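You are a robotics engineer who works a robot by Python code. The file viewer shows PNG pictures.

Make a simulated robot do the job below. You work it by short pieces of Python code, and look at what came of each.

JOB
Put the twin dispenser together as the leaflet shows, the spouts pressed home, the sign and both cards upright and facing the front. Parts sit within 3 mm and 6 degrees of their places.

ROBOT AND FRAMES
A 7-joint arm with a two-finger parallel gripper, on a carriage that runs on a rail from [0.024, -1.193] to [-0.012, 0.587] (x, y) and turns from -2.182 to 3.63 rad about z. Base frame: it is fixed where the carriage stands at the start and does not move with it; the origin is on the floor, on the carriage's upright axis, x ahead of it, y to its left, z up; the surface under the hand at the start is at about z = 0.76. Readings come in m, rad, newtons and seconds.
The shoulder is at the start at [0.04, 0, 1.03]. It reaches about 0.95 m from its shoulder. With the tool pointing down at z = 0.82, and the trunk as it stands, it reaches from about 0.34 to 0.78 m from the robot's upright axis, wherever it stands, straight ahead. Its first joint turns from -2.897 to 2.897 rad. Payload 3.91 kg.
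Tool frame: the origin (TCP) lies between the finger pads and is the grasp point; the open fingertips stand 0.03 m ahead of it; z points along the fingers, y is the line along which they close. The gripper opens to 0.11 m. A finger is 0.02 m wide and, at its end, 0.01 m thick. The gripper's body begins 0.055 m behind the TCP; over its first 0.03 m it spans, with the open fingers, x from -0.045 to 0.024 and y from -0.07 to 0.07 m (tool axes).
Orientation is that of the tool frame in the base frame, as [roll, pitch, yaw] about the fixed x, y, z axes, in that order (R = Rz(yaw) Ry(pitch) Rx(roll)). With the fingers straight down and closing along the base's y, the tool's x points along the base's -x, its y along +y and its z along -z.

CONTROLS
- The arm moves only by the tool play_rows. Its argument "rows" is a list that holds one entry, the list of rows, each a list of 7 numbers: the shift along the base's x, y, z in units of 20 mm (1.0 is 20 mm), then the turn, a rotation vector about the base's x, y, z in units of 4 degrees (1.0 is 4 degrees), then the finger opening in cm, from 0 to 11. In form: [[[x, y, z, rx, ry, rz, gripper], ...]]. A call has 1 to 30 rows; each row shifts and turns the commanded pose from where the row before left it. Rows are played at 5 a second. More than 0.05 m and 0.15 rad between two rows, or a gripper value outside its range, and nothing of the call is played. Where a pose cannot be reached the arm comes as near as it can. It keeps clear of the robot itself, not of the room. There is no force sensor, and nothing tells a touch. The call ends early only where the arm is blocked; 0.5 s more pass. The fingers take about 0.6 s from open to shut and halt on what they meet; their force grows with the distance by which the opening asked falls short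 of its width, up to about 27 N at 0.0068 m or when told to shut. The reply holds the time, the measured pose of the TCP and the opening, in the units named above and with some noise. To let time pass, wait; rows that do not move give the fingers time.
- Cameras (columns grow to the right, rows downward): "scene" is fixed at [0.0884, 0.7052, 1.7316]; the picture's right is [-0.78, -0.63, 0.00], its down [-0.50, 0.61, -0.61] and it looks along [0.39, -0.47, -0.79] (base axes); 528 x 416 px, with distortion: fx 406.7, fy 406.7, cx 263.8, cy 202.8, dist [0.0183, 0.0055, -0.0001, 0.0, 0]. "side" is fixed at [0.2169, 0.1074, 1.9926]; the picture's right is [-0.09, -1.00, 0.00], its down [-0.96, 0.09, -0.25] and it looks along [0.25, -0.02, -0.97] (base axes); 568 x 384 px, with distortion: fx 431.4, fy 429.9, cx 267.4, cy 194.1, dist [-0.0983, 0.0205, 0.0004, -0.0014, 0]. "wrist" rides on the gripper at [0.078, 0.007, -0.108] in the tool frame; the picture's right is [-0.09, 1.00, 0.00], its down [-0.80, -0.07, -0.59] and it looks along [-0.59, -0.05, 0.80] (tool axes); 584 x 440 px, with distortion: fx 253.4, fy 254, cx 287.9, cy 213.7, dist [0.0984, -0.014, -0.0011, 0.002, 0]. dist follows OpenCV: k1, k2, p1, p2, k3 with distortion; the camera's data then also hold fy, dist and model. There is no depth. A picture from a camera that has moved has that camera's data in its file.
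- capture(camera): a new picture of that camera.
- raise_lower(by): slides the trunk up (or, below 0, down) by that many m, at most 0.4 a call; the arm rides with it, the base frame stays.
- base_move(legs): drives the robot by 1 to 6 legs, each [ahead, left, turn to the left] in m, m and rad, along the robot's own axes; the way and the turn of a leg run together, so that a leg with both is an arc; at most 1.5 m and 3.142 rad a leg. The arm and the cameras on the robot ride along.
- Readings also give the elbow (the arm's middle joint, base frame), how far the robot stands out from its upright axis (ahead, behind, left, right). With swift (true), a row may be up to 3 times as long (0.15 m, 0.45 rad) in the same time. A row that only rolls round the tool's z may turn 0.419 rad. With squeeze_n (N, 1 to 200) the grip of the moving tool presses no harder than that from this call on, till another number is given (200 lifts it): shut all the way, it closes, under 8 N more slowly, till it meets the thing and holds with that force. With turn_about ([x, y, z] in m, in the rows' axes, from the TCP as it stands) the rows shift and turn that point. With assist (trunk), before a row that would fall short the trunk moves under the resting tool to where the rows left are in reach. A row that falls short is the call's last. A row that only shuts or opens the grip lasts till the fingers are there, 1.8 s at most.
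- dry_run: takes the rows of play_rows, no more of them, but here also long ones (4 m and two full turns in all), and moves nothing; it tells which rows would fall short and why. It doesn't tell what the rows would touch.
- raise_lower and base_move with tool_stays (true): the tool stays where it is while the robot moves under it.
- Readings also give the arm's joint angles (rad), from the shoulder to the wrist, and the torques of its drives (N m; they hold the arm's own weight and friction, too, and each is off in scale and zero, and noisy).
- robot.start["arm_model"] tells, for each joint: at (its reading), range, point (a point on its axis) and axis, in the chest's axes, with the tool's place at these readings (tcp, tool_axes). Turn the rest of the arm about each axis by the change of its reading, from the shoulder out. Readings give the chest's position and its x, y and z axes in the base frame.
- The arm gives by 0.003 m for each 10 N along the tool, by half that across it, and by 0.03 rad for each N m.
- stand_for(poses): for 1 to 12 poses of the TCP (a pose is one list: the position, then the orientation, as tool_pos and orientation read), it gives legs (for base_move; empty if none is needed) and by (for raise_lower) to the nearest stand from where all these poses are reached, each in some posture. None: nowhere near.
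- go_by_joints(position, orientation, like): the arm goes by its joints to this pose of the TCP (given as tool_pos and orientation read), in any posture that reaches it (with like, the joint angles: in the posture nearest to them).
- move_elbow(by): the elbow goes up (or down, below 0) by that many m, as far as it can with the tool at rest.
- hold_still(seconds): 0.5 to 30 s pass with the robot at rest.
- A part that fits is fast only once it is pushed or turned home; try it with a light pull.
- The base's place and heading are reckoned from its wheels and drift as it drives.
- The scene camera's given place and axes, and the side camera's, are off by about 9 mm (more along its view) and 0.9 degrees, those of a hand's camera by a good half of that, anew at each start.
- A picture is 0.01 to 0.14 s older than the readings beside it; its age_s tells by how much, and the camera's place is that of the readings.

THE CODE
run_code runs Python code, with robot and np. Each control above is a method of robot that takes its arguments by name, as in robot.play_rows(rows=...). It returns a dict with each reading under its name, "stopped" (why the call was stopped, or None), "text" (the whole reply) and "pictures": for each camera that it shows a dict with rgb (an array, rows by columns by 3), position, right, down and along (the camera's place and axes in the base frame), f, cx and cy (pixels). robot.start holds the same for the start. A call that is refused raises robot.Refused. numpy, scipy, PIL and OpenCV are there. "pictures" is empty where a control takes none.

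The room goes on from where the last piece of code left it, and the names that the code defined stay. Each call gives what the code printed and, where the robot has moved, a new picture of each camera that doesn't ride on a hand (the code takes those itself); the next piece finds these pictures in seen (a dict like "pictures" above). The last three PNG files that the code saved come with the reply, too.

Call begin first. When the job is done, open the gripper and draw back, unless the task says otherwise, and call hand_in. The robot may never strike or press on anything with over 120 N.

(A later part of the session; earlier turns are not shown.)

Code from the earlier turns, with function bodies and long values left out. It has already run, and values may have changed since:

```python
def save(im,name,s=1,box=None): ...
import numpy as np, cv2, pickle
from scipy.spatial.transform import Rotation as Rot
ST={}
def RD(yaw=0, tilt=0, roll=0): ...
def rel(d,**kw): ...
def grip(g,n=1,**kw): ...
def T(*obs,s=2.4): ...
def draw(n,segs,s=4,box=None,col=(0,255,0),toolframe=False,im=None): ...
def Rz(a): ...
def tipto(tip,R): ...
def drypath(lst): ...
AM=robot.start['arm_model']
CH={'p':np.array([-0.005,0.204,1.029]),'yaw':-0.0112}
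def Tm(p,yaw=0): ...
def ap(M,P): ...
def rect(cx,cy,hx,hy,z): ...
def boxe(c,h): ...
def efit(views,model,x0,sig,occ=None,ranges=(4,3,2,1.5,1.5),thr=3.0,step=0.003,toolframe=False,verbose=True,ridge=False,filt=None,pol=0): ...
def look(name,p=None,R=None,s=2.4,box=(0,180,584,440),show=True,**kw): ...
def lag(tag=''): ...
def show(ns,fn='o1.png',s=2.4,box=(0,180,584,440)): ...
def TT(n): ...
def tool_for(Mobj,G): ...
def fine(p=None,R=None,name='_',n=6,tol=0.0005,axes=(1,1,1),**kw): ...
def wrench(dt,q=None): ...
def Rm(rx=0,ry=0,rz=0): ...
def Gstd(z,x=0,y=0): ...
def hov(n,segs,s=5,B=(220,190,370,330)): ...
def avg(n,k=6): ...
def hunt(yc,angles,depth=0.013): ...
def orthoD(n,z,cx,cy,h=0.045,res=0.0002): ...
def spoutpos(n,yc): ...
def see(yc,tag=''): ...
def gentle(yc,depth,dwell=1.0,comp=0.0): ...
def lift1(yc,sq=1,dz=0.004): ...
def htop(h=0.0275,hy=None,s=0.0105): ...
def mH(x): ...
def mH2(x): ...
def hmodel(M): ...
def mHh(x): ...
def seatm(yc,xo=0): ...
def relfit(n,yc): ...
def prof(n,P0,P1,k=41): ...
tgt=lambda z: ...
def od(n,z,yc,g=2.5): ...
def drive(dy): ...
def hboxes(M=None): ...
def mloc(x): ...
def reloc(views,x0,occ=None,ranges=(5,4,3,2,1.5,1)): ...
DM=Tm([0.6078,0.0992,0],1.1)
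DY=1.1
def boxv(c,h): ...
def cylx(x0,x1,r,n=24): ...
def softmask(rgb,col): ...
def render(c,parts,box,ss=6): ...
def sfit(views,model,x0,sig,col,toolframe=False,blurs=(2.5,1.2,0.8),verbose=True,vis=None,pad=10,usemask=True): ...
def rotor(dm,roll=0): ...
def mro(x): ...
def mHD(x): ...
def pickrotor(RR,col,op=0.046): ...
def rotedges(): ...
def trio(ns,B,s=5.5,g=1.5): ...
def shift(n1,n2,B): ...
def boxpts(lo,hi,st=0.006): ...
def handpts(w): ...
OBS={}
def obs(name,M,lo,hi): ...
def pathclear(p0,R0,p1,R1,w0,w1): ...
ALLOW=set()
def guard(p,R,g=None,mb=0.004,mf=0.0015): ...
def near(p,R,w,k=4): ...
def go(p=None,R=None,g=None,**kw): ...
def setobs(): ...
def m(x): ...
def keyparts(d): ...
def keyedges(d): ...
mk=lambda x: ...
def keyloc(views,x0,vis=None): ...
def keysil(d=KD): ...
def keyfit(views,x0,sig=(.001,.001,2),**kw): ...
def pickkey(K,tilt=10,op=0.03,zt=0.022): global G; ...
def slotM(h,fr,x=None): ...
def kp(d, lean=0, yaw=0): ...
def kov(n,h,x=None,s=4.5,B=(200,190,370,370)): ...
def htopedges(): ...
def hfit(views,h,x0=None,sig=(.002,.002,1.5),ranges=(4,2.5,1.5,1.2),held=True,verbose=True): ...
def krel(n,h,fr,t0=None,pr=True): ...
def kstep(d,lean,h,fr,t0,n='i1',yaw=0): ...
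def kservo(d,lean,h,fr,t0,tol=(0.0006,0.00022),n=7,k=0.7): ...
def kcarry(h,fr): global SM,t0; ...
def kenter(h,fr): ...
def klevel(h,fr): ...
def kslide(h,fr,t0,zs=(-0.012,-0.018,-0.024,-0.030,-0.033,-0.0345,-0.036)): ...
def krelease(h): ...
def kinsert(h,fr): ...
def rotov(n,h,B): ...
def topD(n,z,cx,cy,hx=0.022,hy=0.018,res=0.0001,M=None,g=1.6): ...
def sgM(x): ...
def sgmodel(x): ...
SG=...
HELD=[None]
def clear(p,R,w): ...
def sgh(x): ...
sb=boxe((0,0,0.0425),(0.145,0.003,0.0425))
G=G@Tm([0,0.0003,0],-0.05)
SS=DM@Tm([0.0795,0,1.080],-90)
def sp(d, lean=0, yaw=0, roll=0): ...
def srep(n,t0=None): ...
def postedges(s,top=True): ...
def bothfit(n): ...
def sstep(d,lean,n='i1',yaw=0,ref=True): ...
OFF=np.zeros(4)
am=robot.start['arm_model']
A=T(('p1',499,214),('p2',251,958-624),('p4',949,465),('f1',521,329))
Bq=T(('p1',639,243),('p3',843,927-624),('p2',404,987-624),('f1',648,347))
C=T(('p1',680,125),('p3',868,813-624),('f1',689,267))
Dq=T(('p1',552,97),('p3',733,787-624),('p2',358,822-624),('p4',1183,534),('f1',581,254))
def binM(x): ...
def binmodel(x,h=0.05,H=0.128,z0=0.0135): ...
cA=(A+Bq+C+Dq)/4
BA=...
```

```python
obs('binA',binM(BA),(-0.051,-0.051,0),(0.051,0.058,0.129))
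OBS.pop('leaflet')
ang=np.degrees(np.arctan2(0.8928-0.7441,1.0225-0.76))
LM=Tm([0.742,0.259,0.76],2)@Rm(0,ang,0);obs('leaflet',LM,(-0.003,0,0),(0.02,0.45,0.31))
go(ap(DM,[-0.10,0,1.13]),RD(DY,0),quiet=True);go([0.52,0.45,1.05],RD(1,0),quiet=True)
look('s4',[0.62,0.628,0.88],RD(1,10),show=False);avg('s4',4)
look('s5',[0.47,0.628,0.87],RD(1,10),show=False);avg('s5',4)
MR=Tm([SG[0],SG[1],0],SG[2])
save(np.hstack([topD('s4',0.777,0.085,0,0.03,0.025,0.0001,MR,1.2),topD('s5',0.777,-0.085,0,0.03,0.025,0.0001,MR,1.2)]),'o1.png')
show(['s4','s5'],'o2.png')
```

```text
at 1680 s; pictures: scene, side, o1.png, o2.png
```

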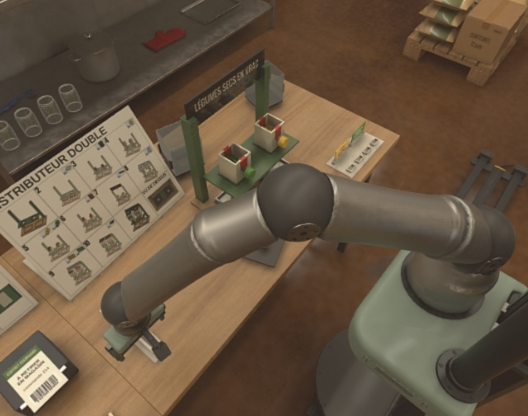

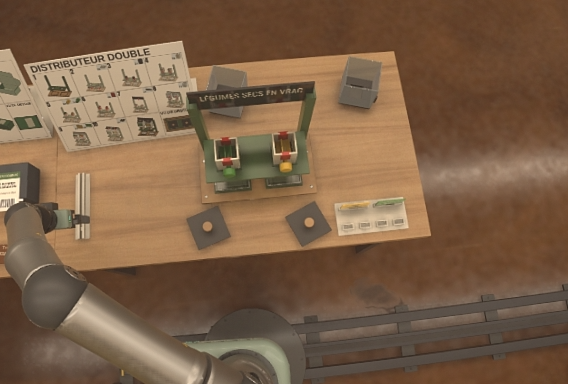

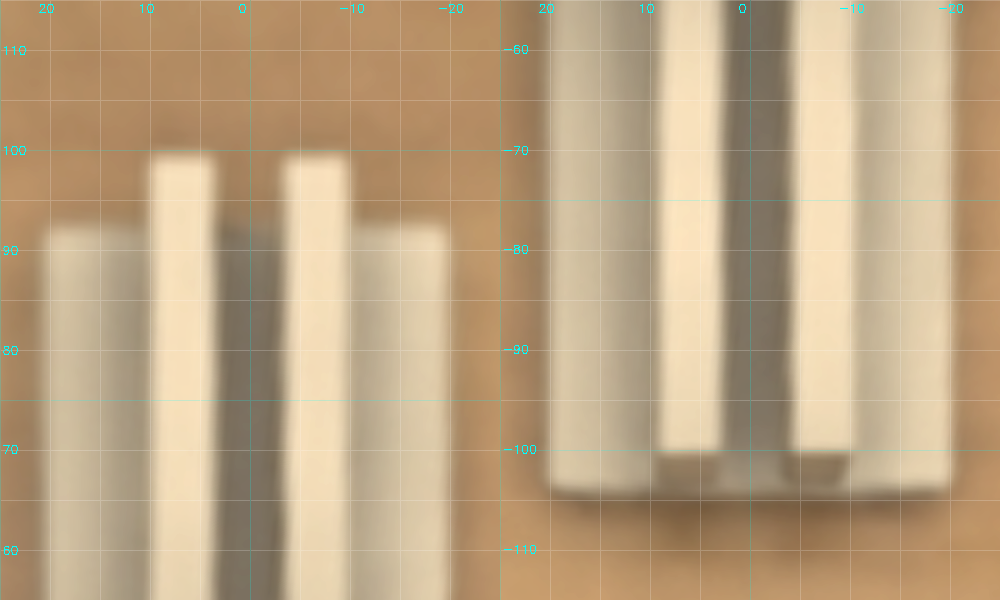

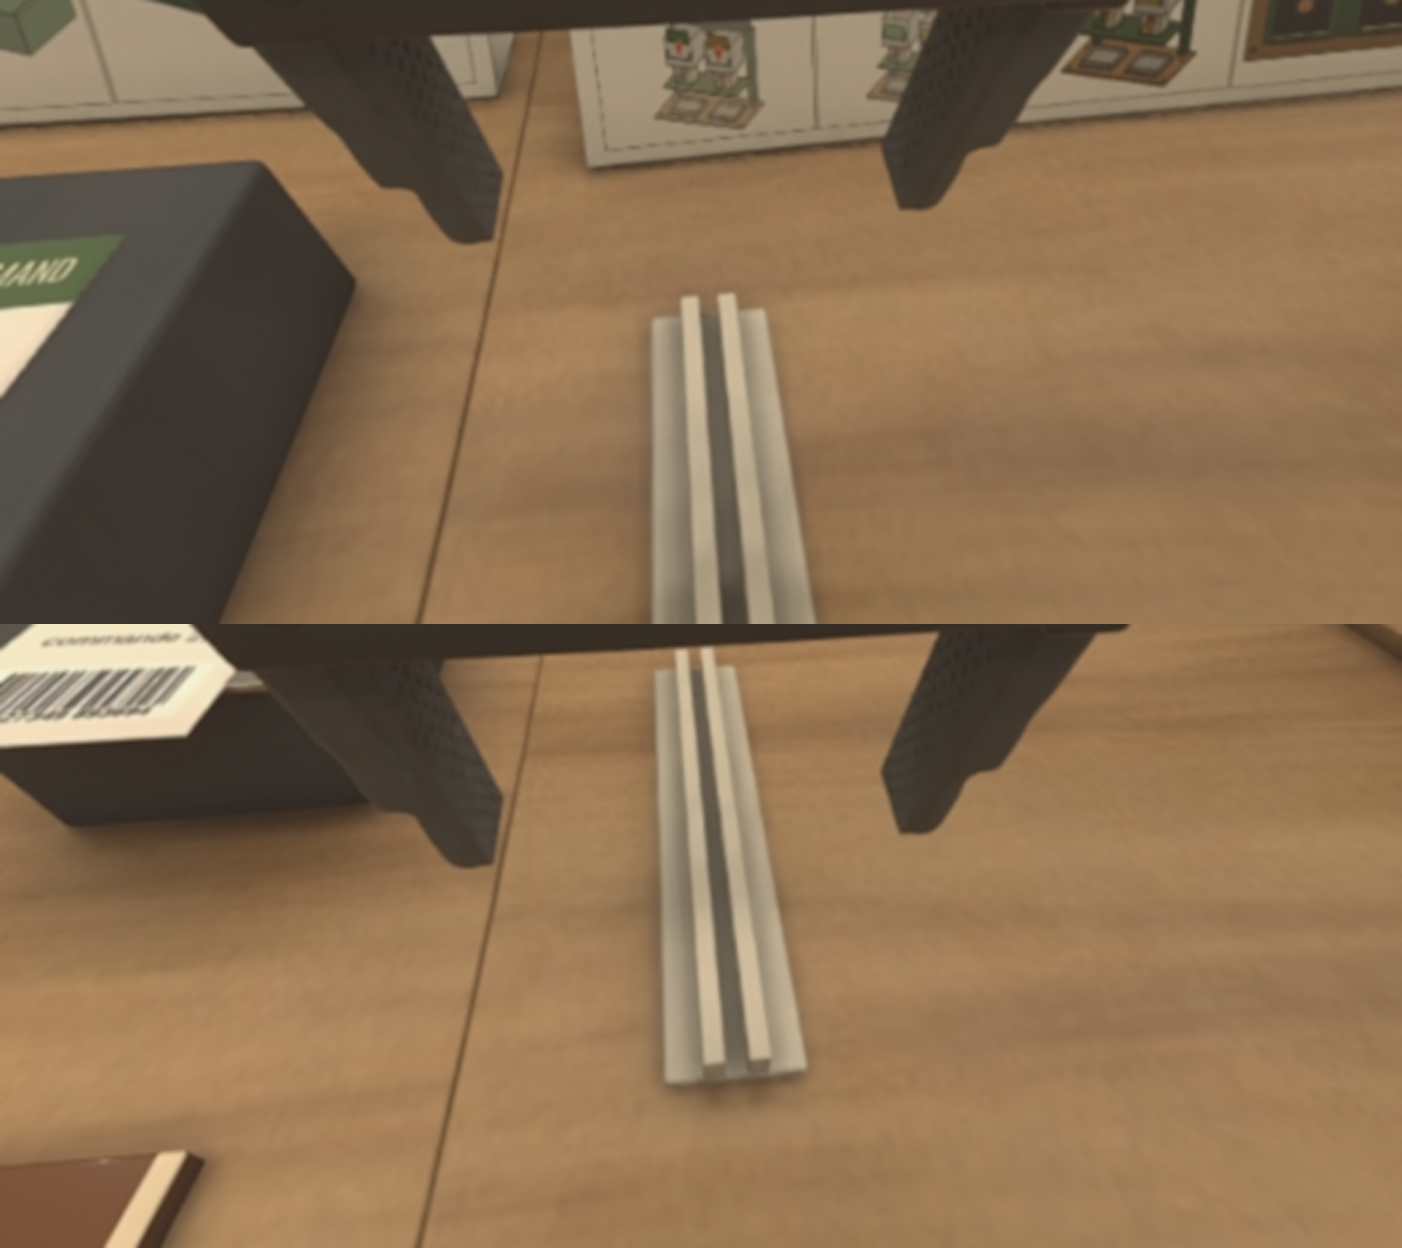

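```python
def railedges(g=0.0036,w=0.0096,L=0.1): return [rect(0,s*(g+w)/2,L,(w-g)/2,0) for s in(1,-1)]
RLx=efit(['s4','s5'],lambda x:[ap(Tm([x[0],x[1],x[3]],x[2]),s) for s in railedges(x[4],x[5])],[SG[0],SG[1],SG[2],0.777,0.0036,0.0096],[.001,.001,.5,.001,.0005,.0005],pol=-1,ranges=(2,1.5,1),step=0.002)
GS=G.copy()
go([0.52,0.45,1.08],RD(1,0),quiet=True,g=0.03);go(ap(DM,[-0.08,0.1,1.18]),RD(DY-90),quiet=True)
p,R=sp([0,0,-0.04])
go(p+[0,0,0.07],R,quiet=True,v=0.02)
fine(p+[0,0,0.03],R,'g1',v=0.01,n=2);fine(p,R,'g2',v=0.008,n=3);avg('g2',3)
h=efit(['g2'],sgh,[0,0,0.006],[.001,1,.0003],toolframe=True,ranges=(3,2,1.5,1),step=0.001)
save(hov('g2',[[ap(TT('g2')@G,s) for s in sb]],3.0,(230,190,360,440)),'o1.png')
```

```text
fit [0.5287 0.6245 1.0882 0.8043 0.003  0.0083] n [151, 370] med px 0.12
fine g1 [0.6864 0.1011 1.1379] off mm [-0.6  0.   1.1] deg [0.16 0.01 0.07] it 1 w 0.0302
fine g2 [0.6873 0.1004 1.1062] off mm [ 0.3 -0.7 -0.7] deg [0.08 0.02 0.03] it 2 w 0.0302
fit [-0.     -0.0507  0.0062] n [155] med px 0.11
at 1697 s; pictures: scene, side, o1.png
```

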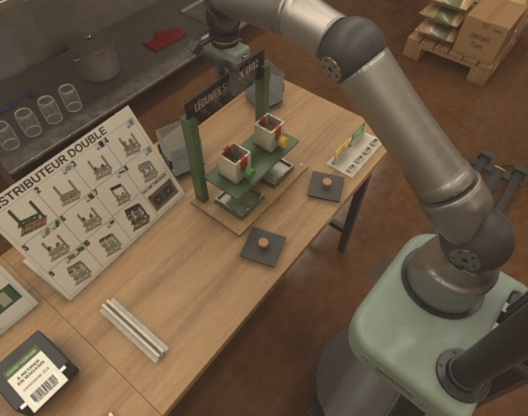

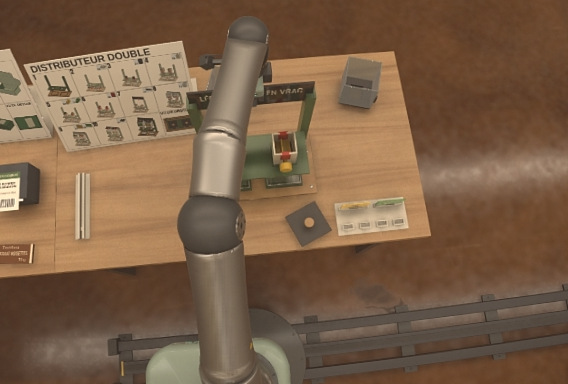

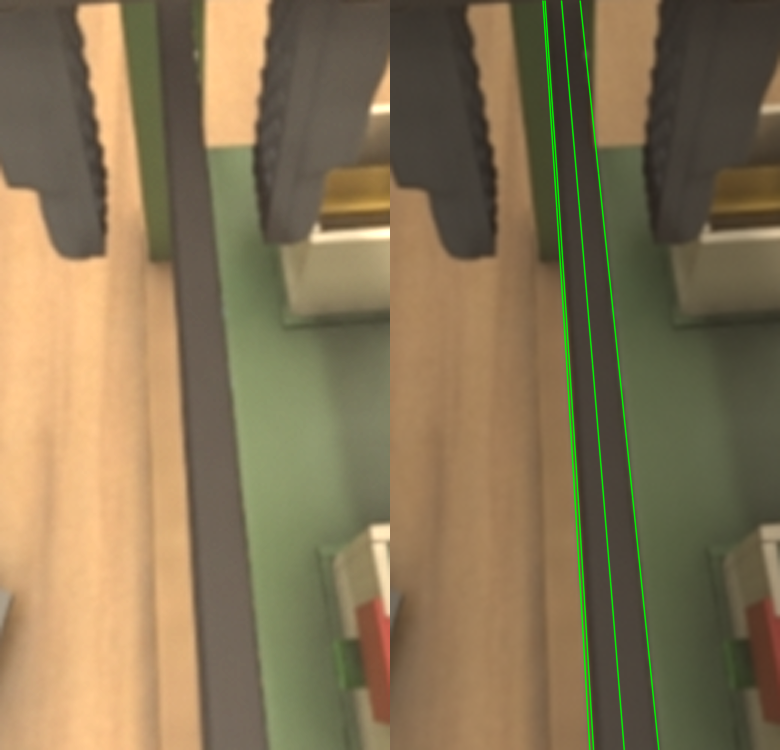

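```python
grip(0.0,2,squeeze_n=200);look('g3',show=False);lag()
OBS.pop('signUp');ALLOW.update({'h:postL','h:postR'})
G1=np.linalg.inv(TT('g3'))@SS@Tm([0.0005,0,-0.04]);print(G1.round(4))
G=Gstd(G1[2,3],G1[0,3],0)@Rm(0,Rot.from_matrix(np.diag([-1.,1,-1])@G1[:3,:3]).as_euler('xyz',degrees=True)[1],0)@Tm([0,0.0003,0],-0.05)
HELD[0]=ap(G,boxpts(np.array([-0.145,-0.003,0]),np.array([0.145,0.003,0.085]),0.006))
t0=ST['tau'].copy()
for dz in(0.005,0.015,0.02,0.022):
    look('g4',ST['cp']+[0,0,dz],show=False,v=0.005);srep('g4',t0)
ALLOW.clear()
go(ap(DM,[-0.05,0.0,1.17]),quiet=True,v=0.02);go([0.50,0.40,1.12],quiet=True,v=0.02)
go([0.50,0.42,1.10],RD(SG[2]),quiet=True,w=0.08);go([0.53,0.60,0.98],quiet=True,v=0.02)
SS0=SS.copy();SS=Tm([SG[0],SG[1]-0.0003,0.777],SG[2])
fine(*sp([0,0,0.02],2),'i0',n=2,v=0.015);avg('i0',3);srep('i0')
def railfit(n):
    return efit([n],lambda x:[ap(SS@Tm([0,x[0],0],x[1]),s) for s in ([(-0.1,0.0097,0),(0.1,0.0097,0)][::-1],[(-0.1,-0.0097,0),(0.1,-0.0097,0)],[(0.1,0.02,-0.013),(-0.1,0.02,-0.013)],[(-0.1,-0.02,-0.013),(0.1,-0.02,-0.013)])],[0,0],[.001,.5],pol=-1,ranges=(2.5,1.5,1),step=0.002,verbose=False)
print([railfit(n) for n in('s4','s5','i0')])
save(hov('i0',[[ap(SS,s) for s in railedges()],[ap(TT('i0')@G,s) for s in sb]],3.0,(230,190,360,440)),'o1.png')
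```

```text
grip -> 0.0056
 at [0.6871 0.1004 1.1062] off mm [ 0.1 -0.6 -0.7] deg [0.08 0.03 0.03] w 0.0056 tau [ -0.36 -23.71  -2.57  -7.86   0.05   0.     0.04]
[[-1.     -0.0013  0.0057 -0.0006]
 [-0.0013  1.     -0.0005  0.0002]
 [-0.0057 -0.0005 -1.      0.0662]
 [ 0.      0.      0.      1.    ]]
g4 far [  0.53  -0.09 -36.62] near [  0.53  -0.3  -35.08] deg [0.03 0.3  0.04] W [ 2.22  2.71 -0.79  0.02  0.47 -0.03]
g4 far [ -0.25  -0.01 -19.51] near [ -0.25  -0.4  -19.36] deg [0.05 0.03 0.08] W [ 1.18 -0.16 -0.39  0.02  0.15 -0.01]
g4 far [0.48 0.77 1.1 ] near [0.48 0.4  1.25] deg [0.02 0.03 0.07] W [ 3.34 -0.32  0.44  0.04  0.69 -0.03]
g4 far [ 1.54  0.69 22.23] near [ 1.54  0.75 22.25] deg [ 0.04  0.   -0.01] W [ 3.35 -0.21  0.39  0.05  0.68 -0.01]
fine i0 [0.5407 0.6237 0.8678] off mm [ 0.6  0.6 -0.4] deg [0.16 0.02 0.25] it 1 w 0.0056
i0 far [ 0.63  1.41 19.54] near [ 0.81  0.11 29.74] deg [0.16 2.02 0.26] W 
[array([0.0004, 0.0144]), array([-0.0003,  0.0262]), array([ 0.0001, -0.0249])]
at 1722 s; pictures: scene, side, o1.png
```

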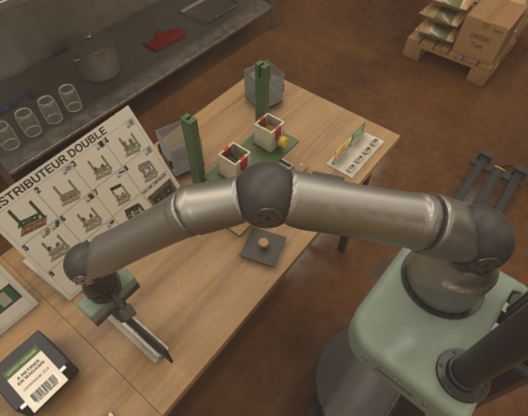

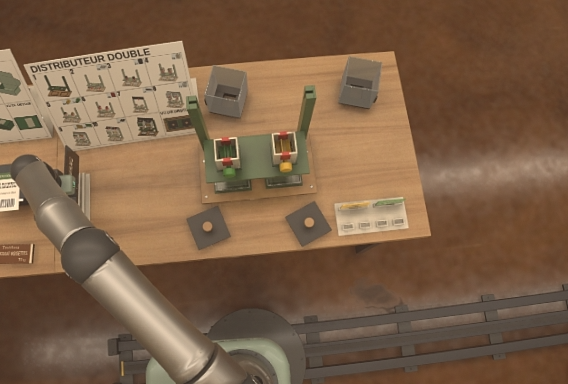

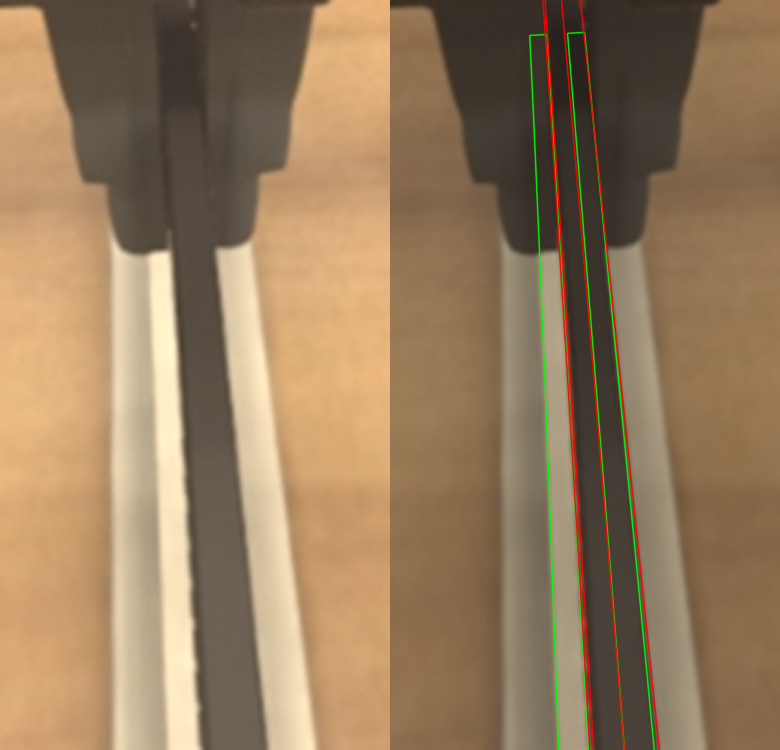

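```python
def rstep(d,lean,n='i1'):
    look(n,*sp(np.array(d)+OFF[:3],lean,OFF[3]),show=False,v=0.003,w=0.015)
    b=railfit(n);m=np.linalg.inv(SS@Tm([0,b[0],0],b[1]*0.3))@TT(n)@G;f=ap(m,[0.1,0,0])-[0.1,0,0];c=ap(m,[-0.1,0,0])+[0.1,0,0];e=Rot.from_matrix(m[:3,:3]).as_euler('xyz',degrees=True)
    W=wrench(ST['tau']-t0);print(n,'far',(f*1000).round(2),'near',(c*1000).round(2),'deg',e.round(2),'ref',(b*[1000,1]).round(2),'W',W.round(2));return f,c,e,W
OFF=np.zeros(4);OFF[3]=-0.15;OFF[1]=-0.0008
f,c,e,W=rstep([0,0,0.012],2);t0=ST['tau'].copy()
for z in(0.008,0.005,0.003,0.002,0.002,0.002,0.002,0.002,0.002):
    OFF[1]-=0.5*f[1]*(abs(f[1])>0.00025);OFF[3]-=0.6*e[2]*(abs(e[2])>0.1)
    f,c,e,W=rstep([0,0,z],2)
    if z<0.0025 and abs(f[1])<0.0003 and abs(e[2])<0.15: break
for z,l in((-0.001,2),(-0.004,2),(-0.006,1.8),(-0.008,1.2),(-0.009,0.5),(-0.010,0)):
    f,c,e,W=rstep([0,0,z],l)
    if abs(e[1]-l)>0.55 or W[2]>3: print('touch');break
```

```text
i1 far [ 0.17 -1.67 11.21] near [ 0.32  0.07 18.54] deg [ 0.03  2.1  -0.5 ] ref [0.25 0.95] W [13.25 10.51 -7.27 -2.41  2.38 -0.05]
i1 far [-0.19 -1.55  6.94] near [-0.06 -1.06 14.12] deg [-0.01  2.06 -0.14] ref [0.93 1.29] W [ 1.58  1.37 -0.61 -0.31  0.34  0.02]
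i1 far [-0.52 -0.34  3.57] near [-0.39 -1.41 10.78] deg [-0.    2.07  0.31] ref [ 0.71 -0.16] W [ 0.6   0.18 -0.25 -0.08  0.14  0.03]
i1 far [0.2  0.28 2.14] near [ 0.33 -0.81  9.18] deg [0.01 2.02 0.31] ref [ 1.06 -0.22] W [ 1.23  0.59 -0.22 -0.08  0.31  0.04]
i1 far [ 0.39 -0.43  0.62] near [0.52 0.01 7.93] deg [ 0.    2.09 -0.13] ref [ 0.46 -0.24] W [ 1.03  0.93 -0.36 -0.2   0.27  0.04]
i1 far [1.2  0.2  1.32] near [1.33 0.76 8.58] deg [ 0.02  2.08 -0.16] ref [ 1.03 -0.34] W [ 1.15  0.85 -0.71 -0.17  0.31  0.  ]
i1 far [-0.09  2.37  0.75] near [0.04 2.33 8.05] deg [-0.05  2.09  0.01] ref [-1.3  -0.78] W [ 0.34  0.71 -0.04 -0.17  0.13  0.01]
i1 far [ 0.44 -1.74  0.89] near [ 0.57 -1.4   8.21] deg [ 0.02  2.1  -0.1 ] ref [ 0.8  -0.21] W [ 0.23  0.5   0.19 -0.12  0.13  0.02]
i1 far [ 1.08 -1.27  0.73] near [ 1.21 -0.69  7.92] deg [ 0.03  2.06 -0.17] ref [ 0.93 -0.22] W [ 0.42  0.64 -0.46 -0.14  0.12  0.01]
i1 far [0.9  0.21 1.51] near [ 1.04 -0.68  8.95] deg [-0.02  2.13  0.26] ref [ 0.93 -0.24] W [ 0.11  0.1  -0.06 -0.05  0.05 -0.02]
i1 far [ 0.86  0.16 -0.35] near [ 0.98 -0.83  6.51] deg [-0.06  1.97  0.28] ref [ 1.12 -0.32] W [-0.45 -1.14  0.71  0.11 -0.17 -0.05]
i1 far [-0.04 -0.2  -5.24] near [ 0.08 -0.94  1.77] deg [-0.19  2.01  0.21] ref [ 0.57 -0.3 ] W [ 0.6  -2.08  0.03  0.02  0.06  0.  ]
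i1 far [-0.7  -0.25 -6.47] near [-0.58 -0.93  0.43] deg [-0.25  1.98  0.2 ] ref [ 1.18 -0.24] W [-0.3  -3.6   0.67  0.11 -0.29 -0.06]
i1 far [-0.36 -0.17 -9.56] near [-0.29 -0.88 -4.58] deg [-0.4   1.43  0.2 ] ref [ 1.14 -0.46] W [ 1.96 -1.99  0.34 -0.5   0.39  0.  ]
i1 far [  0.24  -0.27 -10.74] near [ 0.26 -0.83 -8.6 ] deg [-0.18  0.61  0.16] ref [ 0.68 -0.29] W [ 0.45 -3.01  0.14 -0.37  0.24 -0.05]
i1 far [  0.65  -0.25 -11.77] near [  0.65  -0.95 -11.46] deg [-0.26  0.09  0.2 ] ref [ 0.84 -0.48] W [ 2.48 -1.89  1.82 -0.46  0.41 -0.02]
at 1739 s; pictures: scene, side
```

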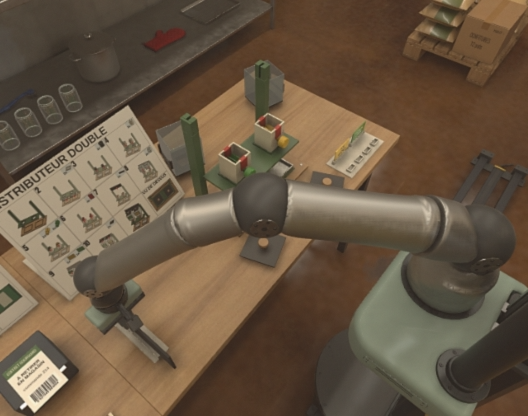

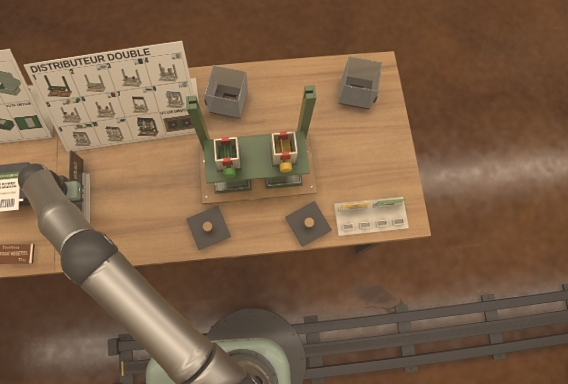

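```python
OFF[1]-=0.0006
f,c,e,W=rstep([0,0,-0.0115],0)
SGrel=TT('i1')@G;Prel=(ST['cp'].copy(),ST['cR'].copy())
grip(0.03,2);HELD[0]=None;look('j',show=False);avg('j',3)
rel([0,0,0.07],v=0.012,quiet=True);look('j2',show=False)
obs('sign',np.eye(4),(0.39,0.612,0.76),(0.686,0.635,0.851));SS=SS0.copy()
save(np.hstack([draw(n,[ap(SGrel,s) for s in sb],3,(230,190,360,440)) for n in('j','j2')]),'o1.png')
# plan the pinch of the left bin's right wall
def armpts(q):
    M=np.eye(4);P_=[]
    for a,pt,ax,qq in zip(AM['at'],AM['point'],AM['axis'],q):
        ax=np.array(ax)/np.linalg.norm(ax);P_.append(M[:3,:3]@pt+M[:3,3])
        R=Rot.from_rotvec(ax*(qq-a)).as_matrix();A=np.eye(4);A[:3,:3]=R;A[:3,3]=np.array(pt)-R@pt;M=M@A
    return np.array(P_)@Rz(np.degrees(CH['yaw'])).T+CH['p']
OBS.pop('binA')
for t in(10,15,20):
  for ox in(-0.02,0):
    R=RD(BA[2],t);p=tipto(ap(binM(BA),[ox,-0.0488,0.095]),R);print(t,ox,p.round(3),'wrist',(p-R[:,2]*0.205).round(3),np.linalg.norm(p-R[:,2]*0.205-CH['p']-[0.04,0,0]).round(3));near(p,R,0.03)
```

```text
i1 far [  0.41  -0.23 -11.76] near [  0.41  -0.92 -11.75] deg [-0.09  0.    0.2 ] ref [ 0.88 -0.46] W [ 1.58 -2.51  2.66 -0.12  0.12  0.02]
grip -> 0.0295
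10 -0.02 [0.8   0.131 0.885] wrist [0.766 0.142 1.086] 0.731
{'b:postL': np.float64(9.7), 'b:houL': np.float64(37.8), 'b:shelf': np.float64(68.1), 'b:leaflet': np.float64(77.6)}
10 0 [0.819 0.126 0.885] wrist [0.785 0.136 1.086] 0.75
{'b:postL': np.float64(17.0), 'b:houL': np.float64(57.5), 'b:shelf': np.float64(71.9), 'b:leaflet': np.float64(76.9)}
15 -0.02 [0.797 0.132 0.884] wrist [0.747 0.148 1.082] 0.712
{'b:postL': np.float64(-3.4), 'b:houL': np.float64(25.7), 'b:shelf': np.float64(56.7), 'b:leaflet': np.float64(77.6)}
15 0 [0.817 0.126 0.884] wrist [0.766 0.142 1.082] 0.731
{'b:postL': np.float64(11.7), 'b:houL': np.float64(44.8), 'b:shelf': np.float64(58.8), 'b:leaflet': np.float64(76.5)}
20 -0.02 [0.795 0.133 0.883] wrist [0.728 0.153 1.076] 0.693
{'b:postL': np.float64(-13.2), 'b:houL': np.float64(12.3), 'b:shelf': np.float64(44.7), 'b:houR': np.float64(71.1)}
20 0 [0.814 0.127 0.883] wrist [0.747 0.148 1.076] 0.712
{'b:postL': np.float64(-6.6), 'b:houL': np.float64(31.0), 'b:shelf': np.float64(45.6), 'b:leaflet': np.float64(76.1)}
at 1744 s; pictures: scene, side, o1.png
```

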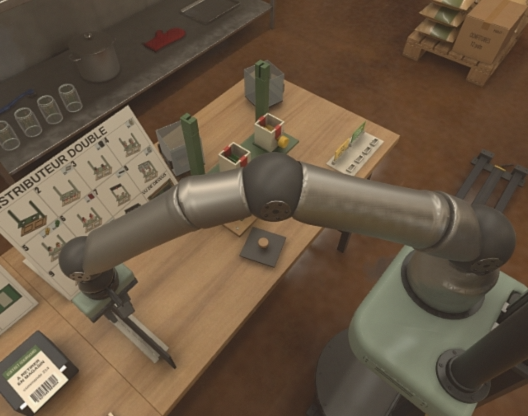

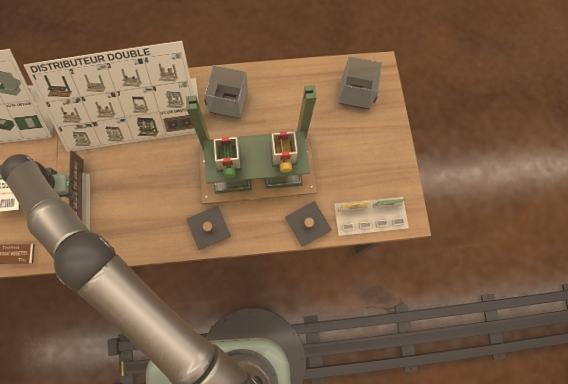

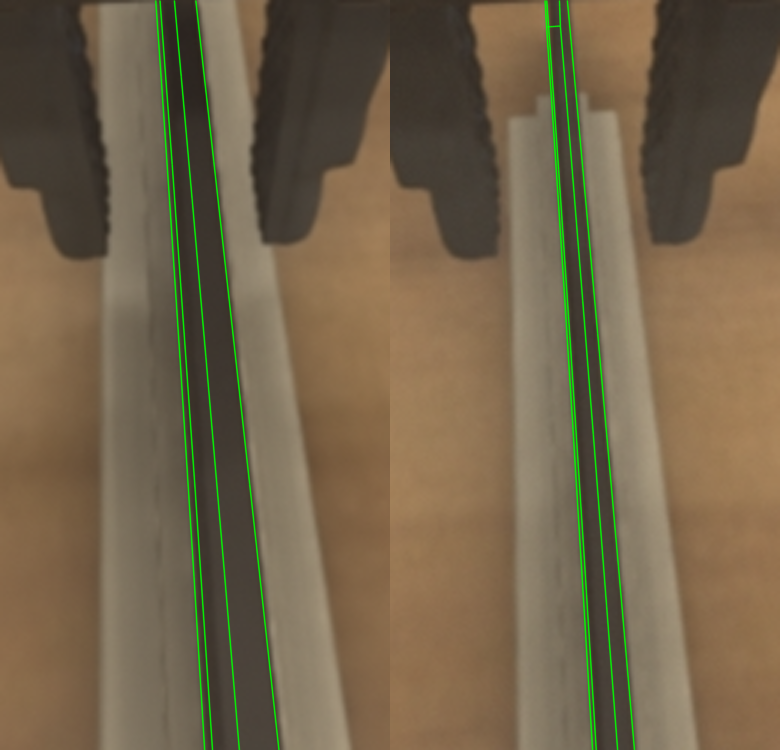

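```python
def forearm(p,R):
    w=p-R[:,2]*0.205;s=CH['p']+[0.04,0,0];d=w-s;L=min(np.linalg.norm(d),0.7435);u=d/np.linalg.norm(d)
    a=(0.382**2-0.362**2+L*L)/(2*L);h=np.sqrt(max(0.382**2-a*a,0));n=np.array([0,0,1.])-u*u[2];n/=np.linalg.norm(n)
    return np.linspace(w,s+u*a+n*h*0.85,20)
def clear(p,R,w):
    F,B=handpts(w);out={}
    for tag,W,r in(('f',F@R.T+p,0),('b',B@R.T+p,0),('ba',forearm(p,R),0.055))+((('h',HELD[0]@R.T+p,0),) if HELD[0] is not None else ()):
        for k,(M,lo,hi) in OBS.items():
            L=(W-M[:3,3])@M[:3,:3];d=np.maximum(lo-L,L-hi)
            out[tag+':'+k]=float((np.linalg.norm(np.maximum(d,0),axis=1)+np.minimum(d.max(1),0)).min()-r)
    return out
def handpts(w):
    F=[];h=w/2
    for s in(1,-1):
        for z0,z1,th in((0.01,0.03,0.010),(-0.055,0.01,0.015)):
            F.append(boxpts(np.array([-0.01,h,z0]),np.array([0.01,h+th,z1]),0.005)*[1,s,1])
    B=[boxpts(np.array(a),np.array(b),0.008) for a,b in (((-0.024,-max(0.058,h+0.016),-0.085),(0.024,max(0.058,h+0.016),-0.055)),((-0.045,-0.058,-0.095),(0,0.058,-0.06)),((-0.05,-0.062,-0.16),(0.05,0.062,-0.09)),((0.04,-0.04,-0.15),(0.105,0.05,-0.092)),((-0.055,-0.055,-0.26),(0.055,0.055,-0.16)))]
    return np.vstack(F),np.vstack(B)
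def info(p,R,w=0.03): print(p.round(3),'reach',np.linalg.norm(p-R[:,2]*0.205-CH['p']-[0.04,0,0]).round(3),end=' ');near(p,R,w)
for t,ox in((10,-0.02),(12,-0.01),(8,-0.03),(14,-0.005)):
    R=RD(BA[2],t);info(tipto(ap(binM(BA),[ox,-0.0488,0.095]),R),R)
print('front wall')
for t,oy in((15,-0.02),(25,-0.02),(25,-0.01),(35,-0.01),(35,0.0)):
    R=RD(BA[2]+90,t);info(tipto(ap(binM(BA),[-0.0488,oy,0.095]),R),R)
print('right wall, camera far')
for t,ox in((-15,-0.01),(-20,0),(-25,0)):
    R=RD(BA[2]+180,t);info(tipto(ap(binM(BA),[ox,-0.0488,0.095]),R),R)
```

```text
[0.8   0.131 0.885] reach 0.731 {'b:postL': 9.7, 'ba:postL': 29.4, 'b:houL': 37.8, 'b:shelf': 68.1}
[0.808 0.129 0.884] reach 0.733 {'b:postL': 11.1, 'ba:postL': 29.2, 'b:houL': 42.8, 'b:shelf': 64.4}
[0.791 0.134 0.885] reach 0.729 {'b:postL': 8.3, 'ba:postL': 29.4, 'b:houL': 32.5, 'b:shelf': 72.2}
[0.812 0.128 0.884] reach 0.73 {'b:postL': 11.0, 'ba:postL': 28.5, 'b:houL': 42.7, 'b:shelf': 60.3}
front wall
[0.783 0.158 0.884] reach 0.735 {'b:postL': 38.6, 'ba:postL': 56.5, 'b:postR': 57.1, 'b:houR': 57.7}
[0.782 0.154 0.882] reach 0.729 {'b:postR': 33.9, 'b:shelf': 40.2, 'ba:postR': 46.7, 'b:houR': 48.6}
[0.785 0.163 0.882] reach 0.731 {'b:shelf': 42.1, 'b:postR': 43.9, 'b:postL': 44.3, 'b:houR': 51.7}
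[0.784 0.159 0.88 ] reach 0.728 {'b:postR': 4.6, 'ba:postR': 22.9, 'b:shelf': 24.9, 'b:houR': 44.9}
[0.787 0.169 0.88 ] reach 0.729 {'b:postR': 14.0, 'b:shelf': 28.0, 'ba:postR': 32.2, 'b:houR': 48.0}
right wall, camera far
[0.807 0.129 0.884] reach 0.721 {'b:postL': 19.1, 'ba:postL': 26.5, 'b:shelf': 75.8, 'b:leaflet': 77.0}
[0.814 0.127 0.883] reach 0.712 {'b:postL': 9.5, 'ba:postL': 23.2, 'b:shelf': 75.8, 'b:leaflet': 76.1}
[0.812 0.128 0.882] reach 0.695 {'b:postL': 1.4, 'ba:postL': 17.4, 'b:houL': 67.7, 'b:shelf': 67.9}
at 1744 s; pictures: none, as the robot has not moved
```

```python
TB=22
def binpinch(B,dz): 
    R=RD(B[2]+90,TB);return tipto(ap(binM(B),[-0.0488,-0.012,0.093+dz]),R),R
p,R=binpinch(BA,0.055)
obs('binA',binM(BA),(-0.051,-0.051,0),(0.051,0.058,0.129))
wp=[([0.52,0.45,1.05],RD(40,10)),([0.52,0.16,1.07],R),([0.66,0.15,1.05],R),([0.75,0.155,1.0],R),(p,R)]
drypath(wp+[binpinch(BA,0)])
for a,b in wp: go(a,b,g=0.035,quiet=True,v=0.02)
fine(p,R,'b1',n=2,tol=0.001);avg('b1',3);print(ST['q'],armpts(ST['q']).round(3)[[3,5]])
B2=efit(['b1'],binmodel,BA,[.002,.002,1],occ=lambda x:[(binM(x)@Tm([0,0,0.07]),(0.05,0.05,0.057))],ranges=(3,2,1.5,1),thr=4)
save(hov('b1',[binmodel(B2)],2.4,(200,180,510,440)),'o1.png')
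```

```text
[3, 7, 9, 11, 12, 13] every row is in reach
fine b1 [0.7849 0.1625 0.936 ] off mm [ 0.2 -0.3  0.2] deg [-0.01  0.04 -0.17] it 1 w 0.0344
[ 0.222  1.314  0.449  0.59  -0.059  1.197 -1.381] [[0.407 0.099 1.192]
 [0.762 0.089 1.127]]
fit [  0.8368   0.1704 -17.7592] n [241] med px 0.21
at 1756 s; pictures: scene, side, o1.png
```

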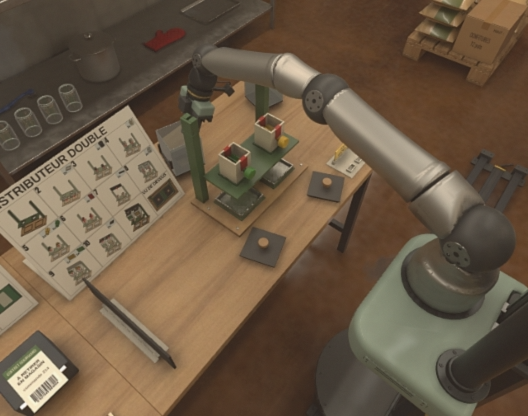

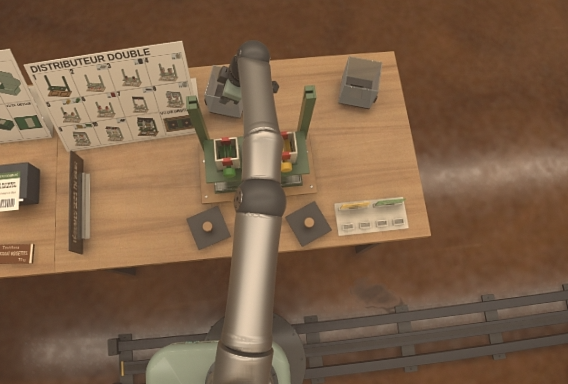

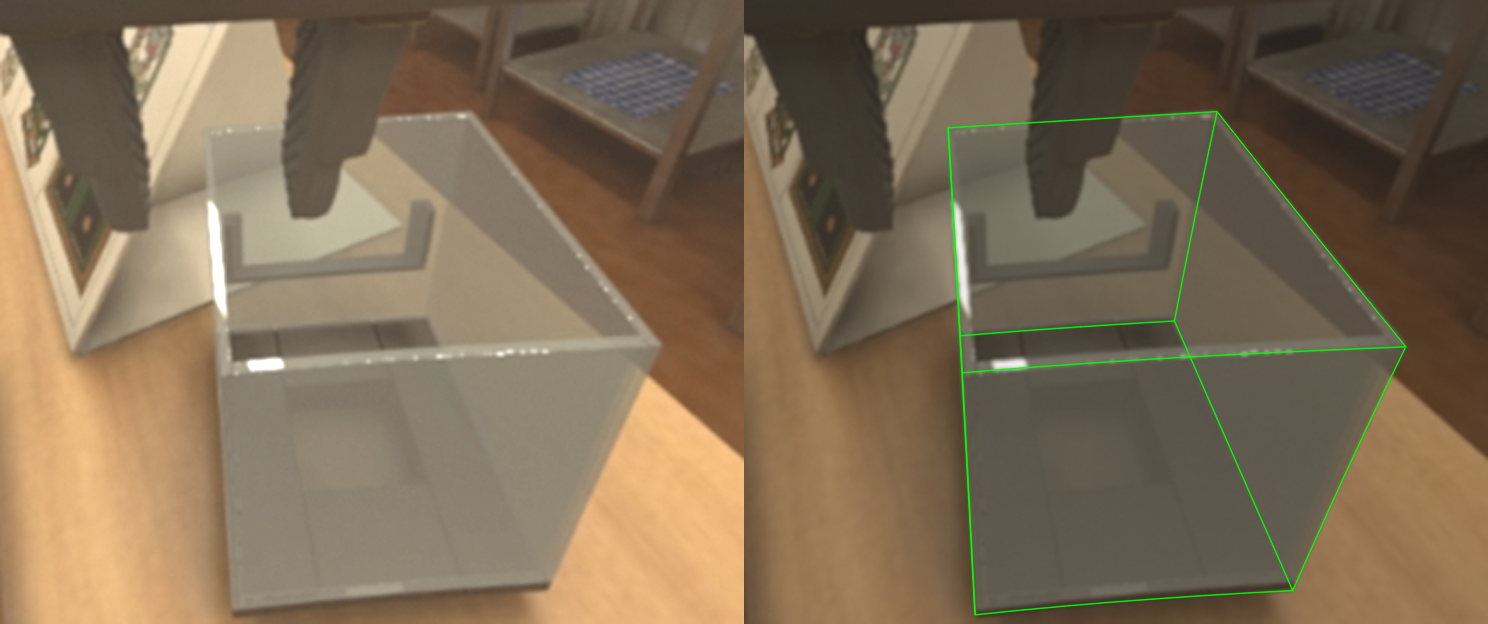

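```python
BA2=np.array([0.8371,0.1705,-17.5]);ALLOW.add('f:binA')
def binpinch(B,dz): 
    R=RD(B[2]+90,TB);return tipto(ap(binM(B),[-0.0483,-0.012,0.093+dz]),R),R
fine(*binpinch(BA2,0),'b2',n=2,v=0.008);t0=ST['tau'].copy()
grip(0.012,1);grip(0.0,2);look('b3',show=False);lag()
G=np.linalg.inv(TT('b3'))@binM(BA2);OBS.pop('binA')
HELD[0]=ap(G,boxpts(np.array([-0.051,-0.051,0.001]),np.array([0.051,0.059,0.128]),0.008));ALLOW.add('h:table')
rel([0,0,0.02],v=0.005,quiet=True);look('b4',show=False);avg('b4',3);lag();print(wrench(ST['tau']-t0).round(2))
save(hov('b4',[[ap(TT('b4')@G,s) for s in boxe((0,0,0.0707),(0.05,0.05,0.0573))]],2.0,(200,180,570,440)),'o1.png')
```

```text
fine b2 [0.7845 0.163  0.8803] off mm [ 0.4  0.1 -0.5] deg [ 0.07  0.11 -0.12] it 0 w 0.0344
grip -> 0.0117
grip -> 0.0028
 at [0.7846 0.1629 0.8804] off mm [ 0.6  0.1 -0.4] deg [ 0.09  0.1  -0.05] w 0.0028 tau [  0.48 -28.36   2.44  -7.08   0.28  -0.06   0.08]
 at [0.7846 0.1619 0.8998] off mm [ 0.5 -1.  -1. ] deg [ 0.01  0.3  -0.14] w 0.0028 tau [ -0.19 -29.74   3.28  -7.61   0.56  -0.16   0.01]
[-3.25  0.22 -1.51 -0.14 -0.51 -0.25]
at 1762 s; pictures: scene, side, o1.png
```

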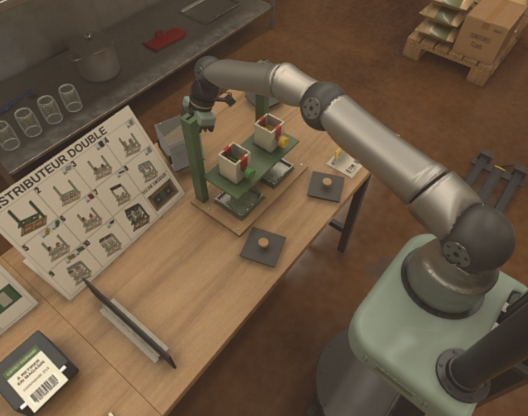

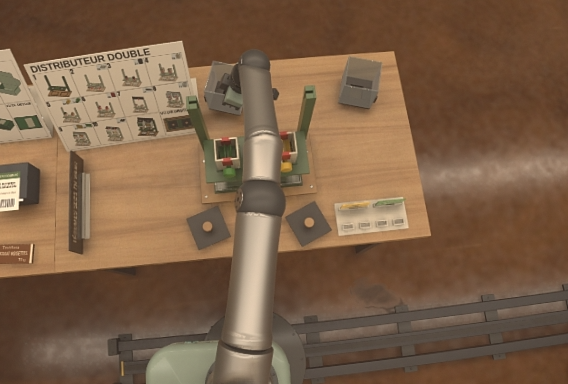

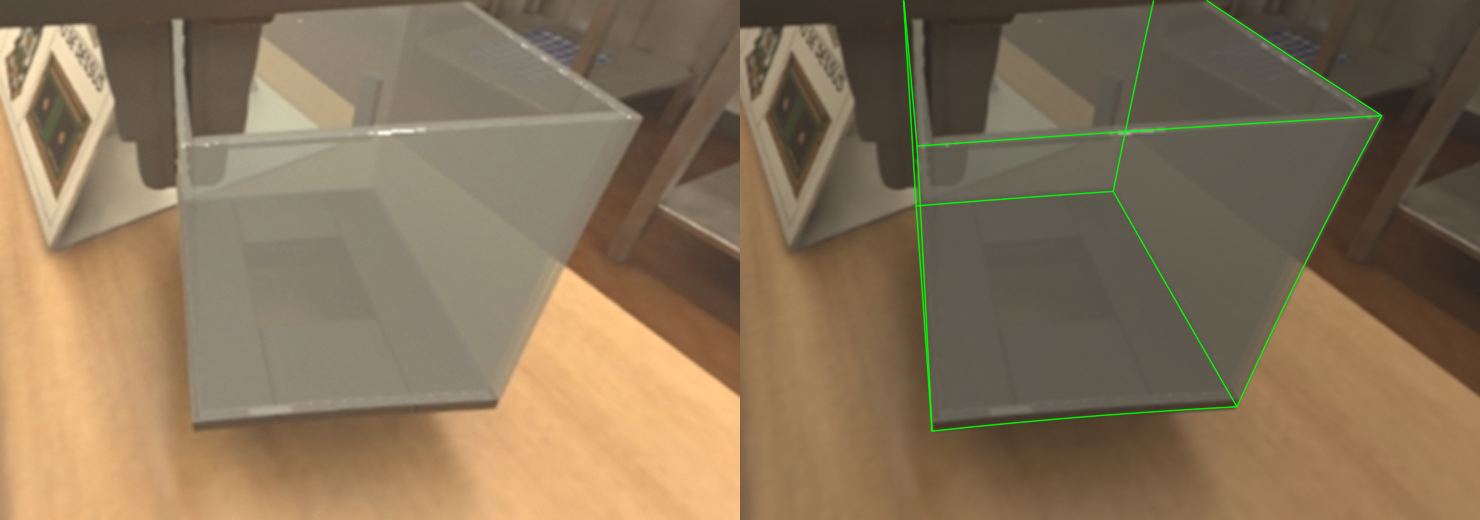

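```python
R=ST['cR'].copy();ALLOW.clear()
obs('lidL',Tm([0.442,0.25,0]),(-0.07,-0.07,0.76),(0.07,0.07,0.792));obs('lidR',Tm([0.45,-0.04,0]),(-0.07,-0.07,0.76),(0.07,0.07,0.792))
PK=np.array([0.575,0.43,0.0])
pk,Rk=tool_for(binM(PK),G)
wp=[([0.775,0.155,0.96],R),([0.755,0.145,1.03],R),([0.725,0.135,1.12],R),([0.71,0.10,1.125],R),([0.48,0.10,1.125],R),([0.49,0.40,1.10],Rk),(pk+[0,0,0.15],Rk),(pk+[0,0,0.02],Rk)]
p0,R0=ST['cp'],ST['cR']
for a,b in wp:
    r=pathclear(p0,R0,np.array(a),b,0.003,0.003);k=sorted(r,key=r.get)[:3];print({q:round(r[q]*1000) for q in k});p0,R0=np.array(a),b
drypath(wp)
```

```text
{'h:leaflet': 21, 'h:table': 33, 'b:postR': 38}
{'h:leaflet': 28, 'b:postR': 33, 'b:postL': 42}
{'b:postR': 41, 'h:postL': 45, 'h:leaflet': 54}
{'h:postL': 45, 'h:houR': 75, 'f:postL': 83}
{'h:houL': 43, 'h:houR': 43, 'h:postL': 47}
{'h:houL': 31, 'h:houR': 44, 'h:postL': 70}
{'b:postL': 101, 'h:postL': 132, 'h:lidL': 133}
{'h:table': 21, 'h:lidL': 60, 'b:houL': 61}
[1, 2, 4, 5, 8, 12, 13, 15] every row is in reach
at 1762 s; pictures: scene, side
```

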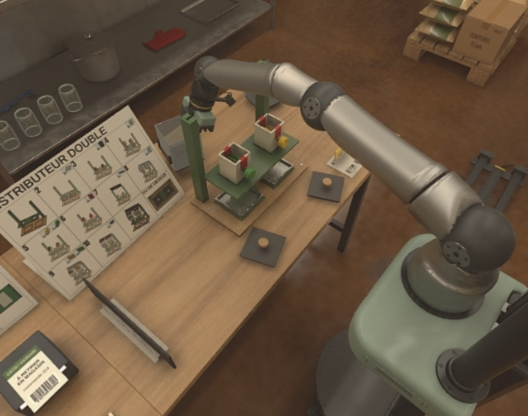

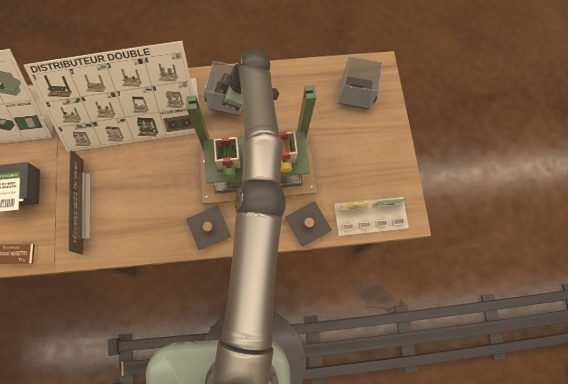

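```python
for a,b in wp: go(a,b,quiet=True,v=0.015)
fine(pk+[0,0,0.01],Rk,'b5',n=2,v=0.005);avg('b5',3);t0=ST['tau'].copy();ALLOW.add('h:table')
for dz in(0.004,0.002,0.0005,-0.001,-0.002):
    look('b6',pk+[0,0,dz],Rk,show=False,v=0.003);W=wrench(ST['tau']-t0);print(dz,(TT('b6')@G)[:3,3].round(4),W.round(2))
    if W[2]>2.5: break
save(hov('b6',[[ap(TT('b6')@G,s) for s in boxe((0,0,0.0707),(0.05,0.05,0.0573))]],2.0,(200,180,570,440)),'o1.png')
```

```text
fine b5 [0.5272 0.4064 0.8899] off mm [-0.1 -0.6 -0.6] deg [-0.14 -0.33  0.29] it 1 w 0.0028
0.004 [0.5745 0.429  0.765 ] [ 1.8   0.05 -0.3  -0.06  0.33  0.13]
0.002 [0.5744 0.429  0.7633] [ 2.26  0.3  -0.45 -0.06  0.45  0.16]
0.0005 [0.5741 0.429  0.7614] [ 1.57  0.41 -0.32 -0.14  0.34  0.12]
-0.001 [0.5743 0.4286 0.7604] [ 1.27  1.21  2.62 -0.25  0.35  0.11]
at 1787 s; pictures: scene, side, o1.png
```

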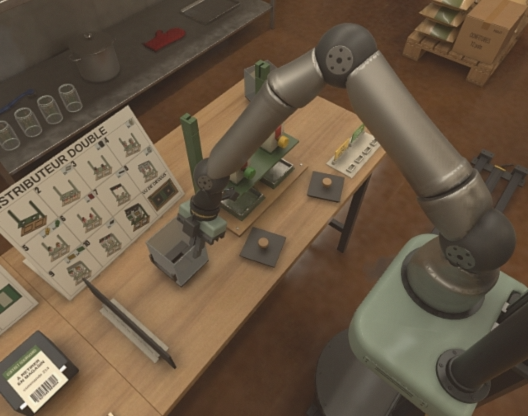

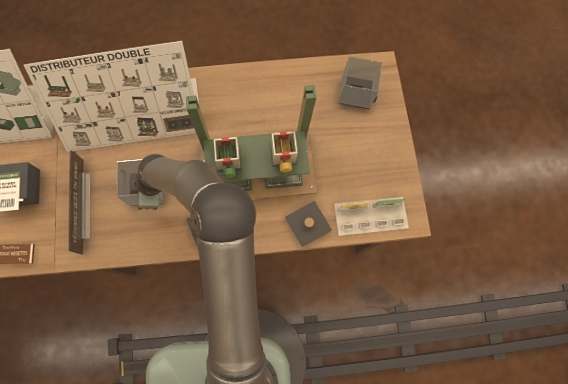

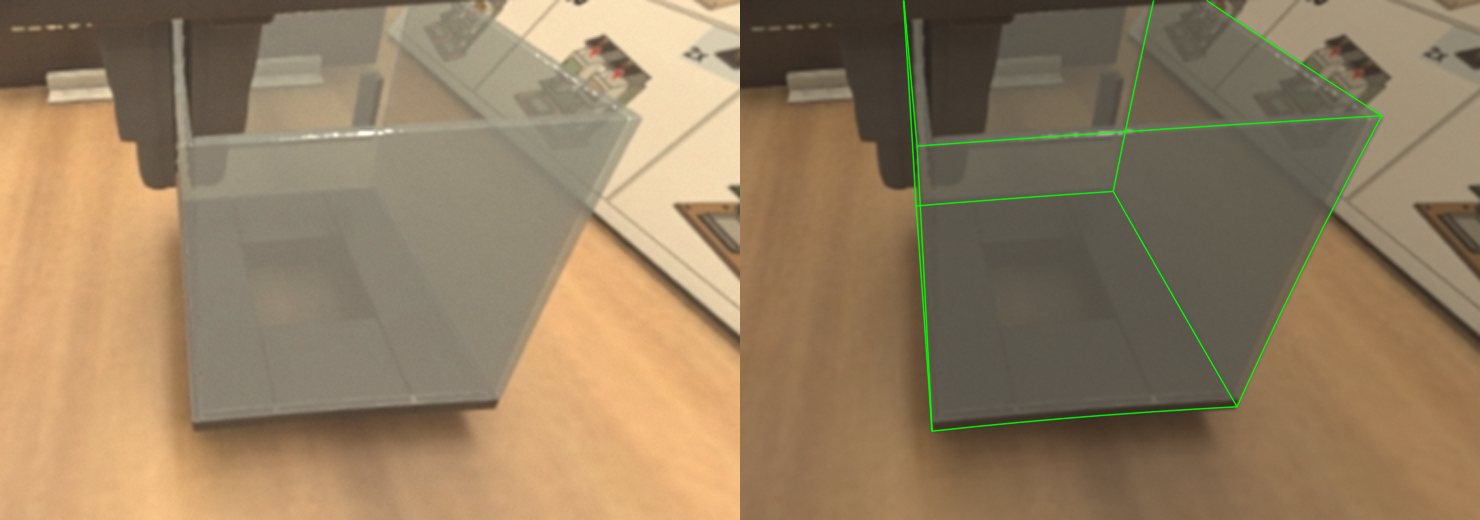

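```python
grip(0.03,2);HELD[0]=None;ALLOW.clear()
rel([0,0,0.06],v=0.012,quiet=True)
obs('binA',binM(PK),(-0.051,-0.051,0),(0.051,0.058,0.129))
look('b7',ST['cp']+[0,0,0.04],show=False)
PK=efit(['b7'],binmodel,PK,[.002,.002,1],occ=lambda x:[(binM(x)@Tm([0,0,0.07]),(0.05,0.05,0.057))],ranges=(3,2,1.5,1),thr=4)
go([0.53,0.52,1.0],RD(1,0),quiet=True);go([0.538,0.623,0.95],quiet=True)
look('s4',[0.62,0.628,0.92],RD(1,10),show=False);avg('s4',3)
look('s5',[0.45,0.628,0.92],RD(1,0),show=False);avg('s5',3)
sg2=lambda x:[x[0],x[1],x[2],0.2896,0.0059,0.7645,0.0852,x[3]]
x=efit(['s4','s5'],lambda x:sgmodel(sg2(x)),[SG[0]+0.0005,SG[1],SG[2],1.0],[.002,.001,.5,1.5],occ=lambda x:[(sgM(sg2(x))@Tm([0,0,0.0426]),(0.145,0.003,0.0426)),(Tm([x[0],x[1],0.77],x[2]),(0.103,0.022,0.016))],ranges=(3,2,1.5,1),step=0.002)
SGb=np.array(sg2(x))
save(np.hstack([draw('s4',sgmodel(SGb),4.5,(240,230,340,440)),draw('s5',sgmodel(SGb),4.5,(240,180,340,390))]),'o2.png')
```

```text
grip -> 0.0299
fit [ 0.5759  0.4298 -2.2772] n [162] med px 0.31
fit [ 0.5382  0.6225  1.1007 -0.6054] n [124, 245] med px 0.33
at 1799 s; pictures: scene, side, o2.png
```

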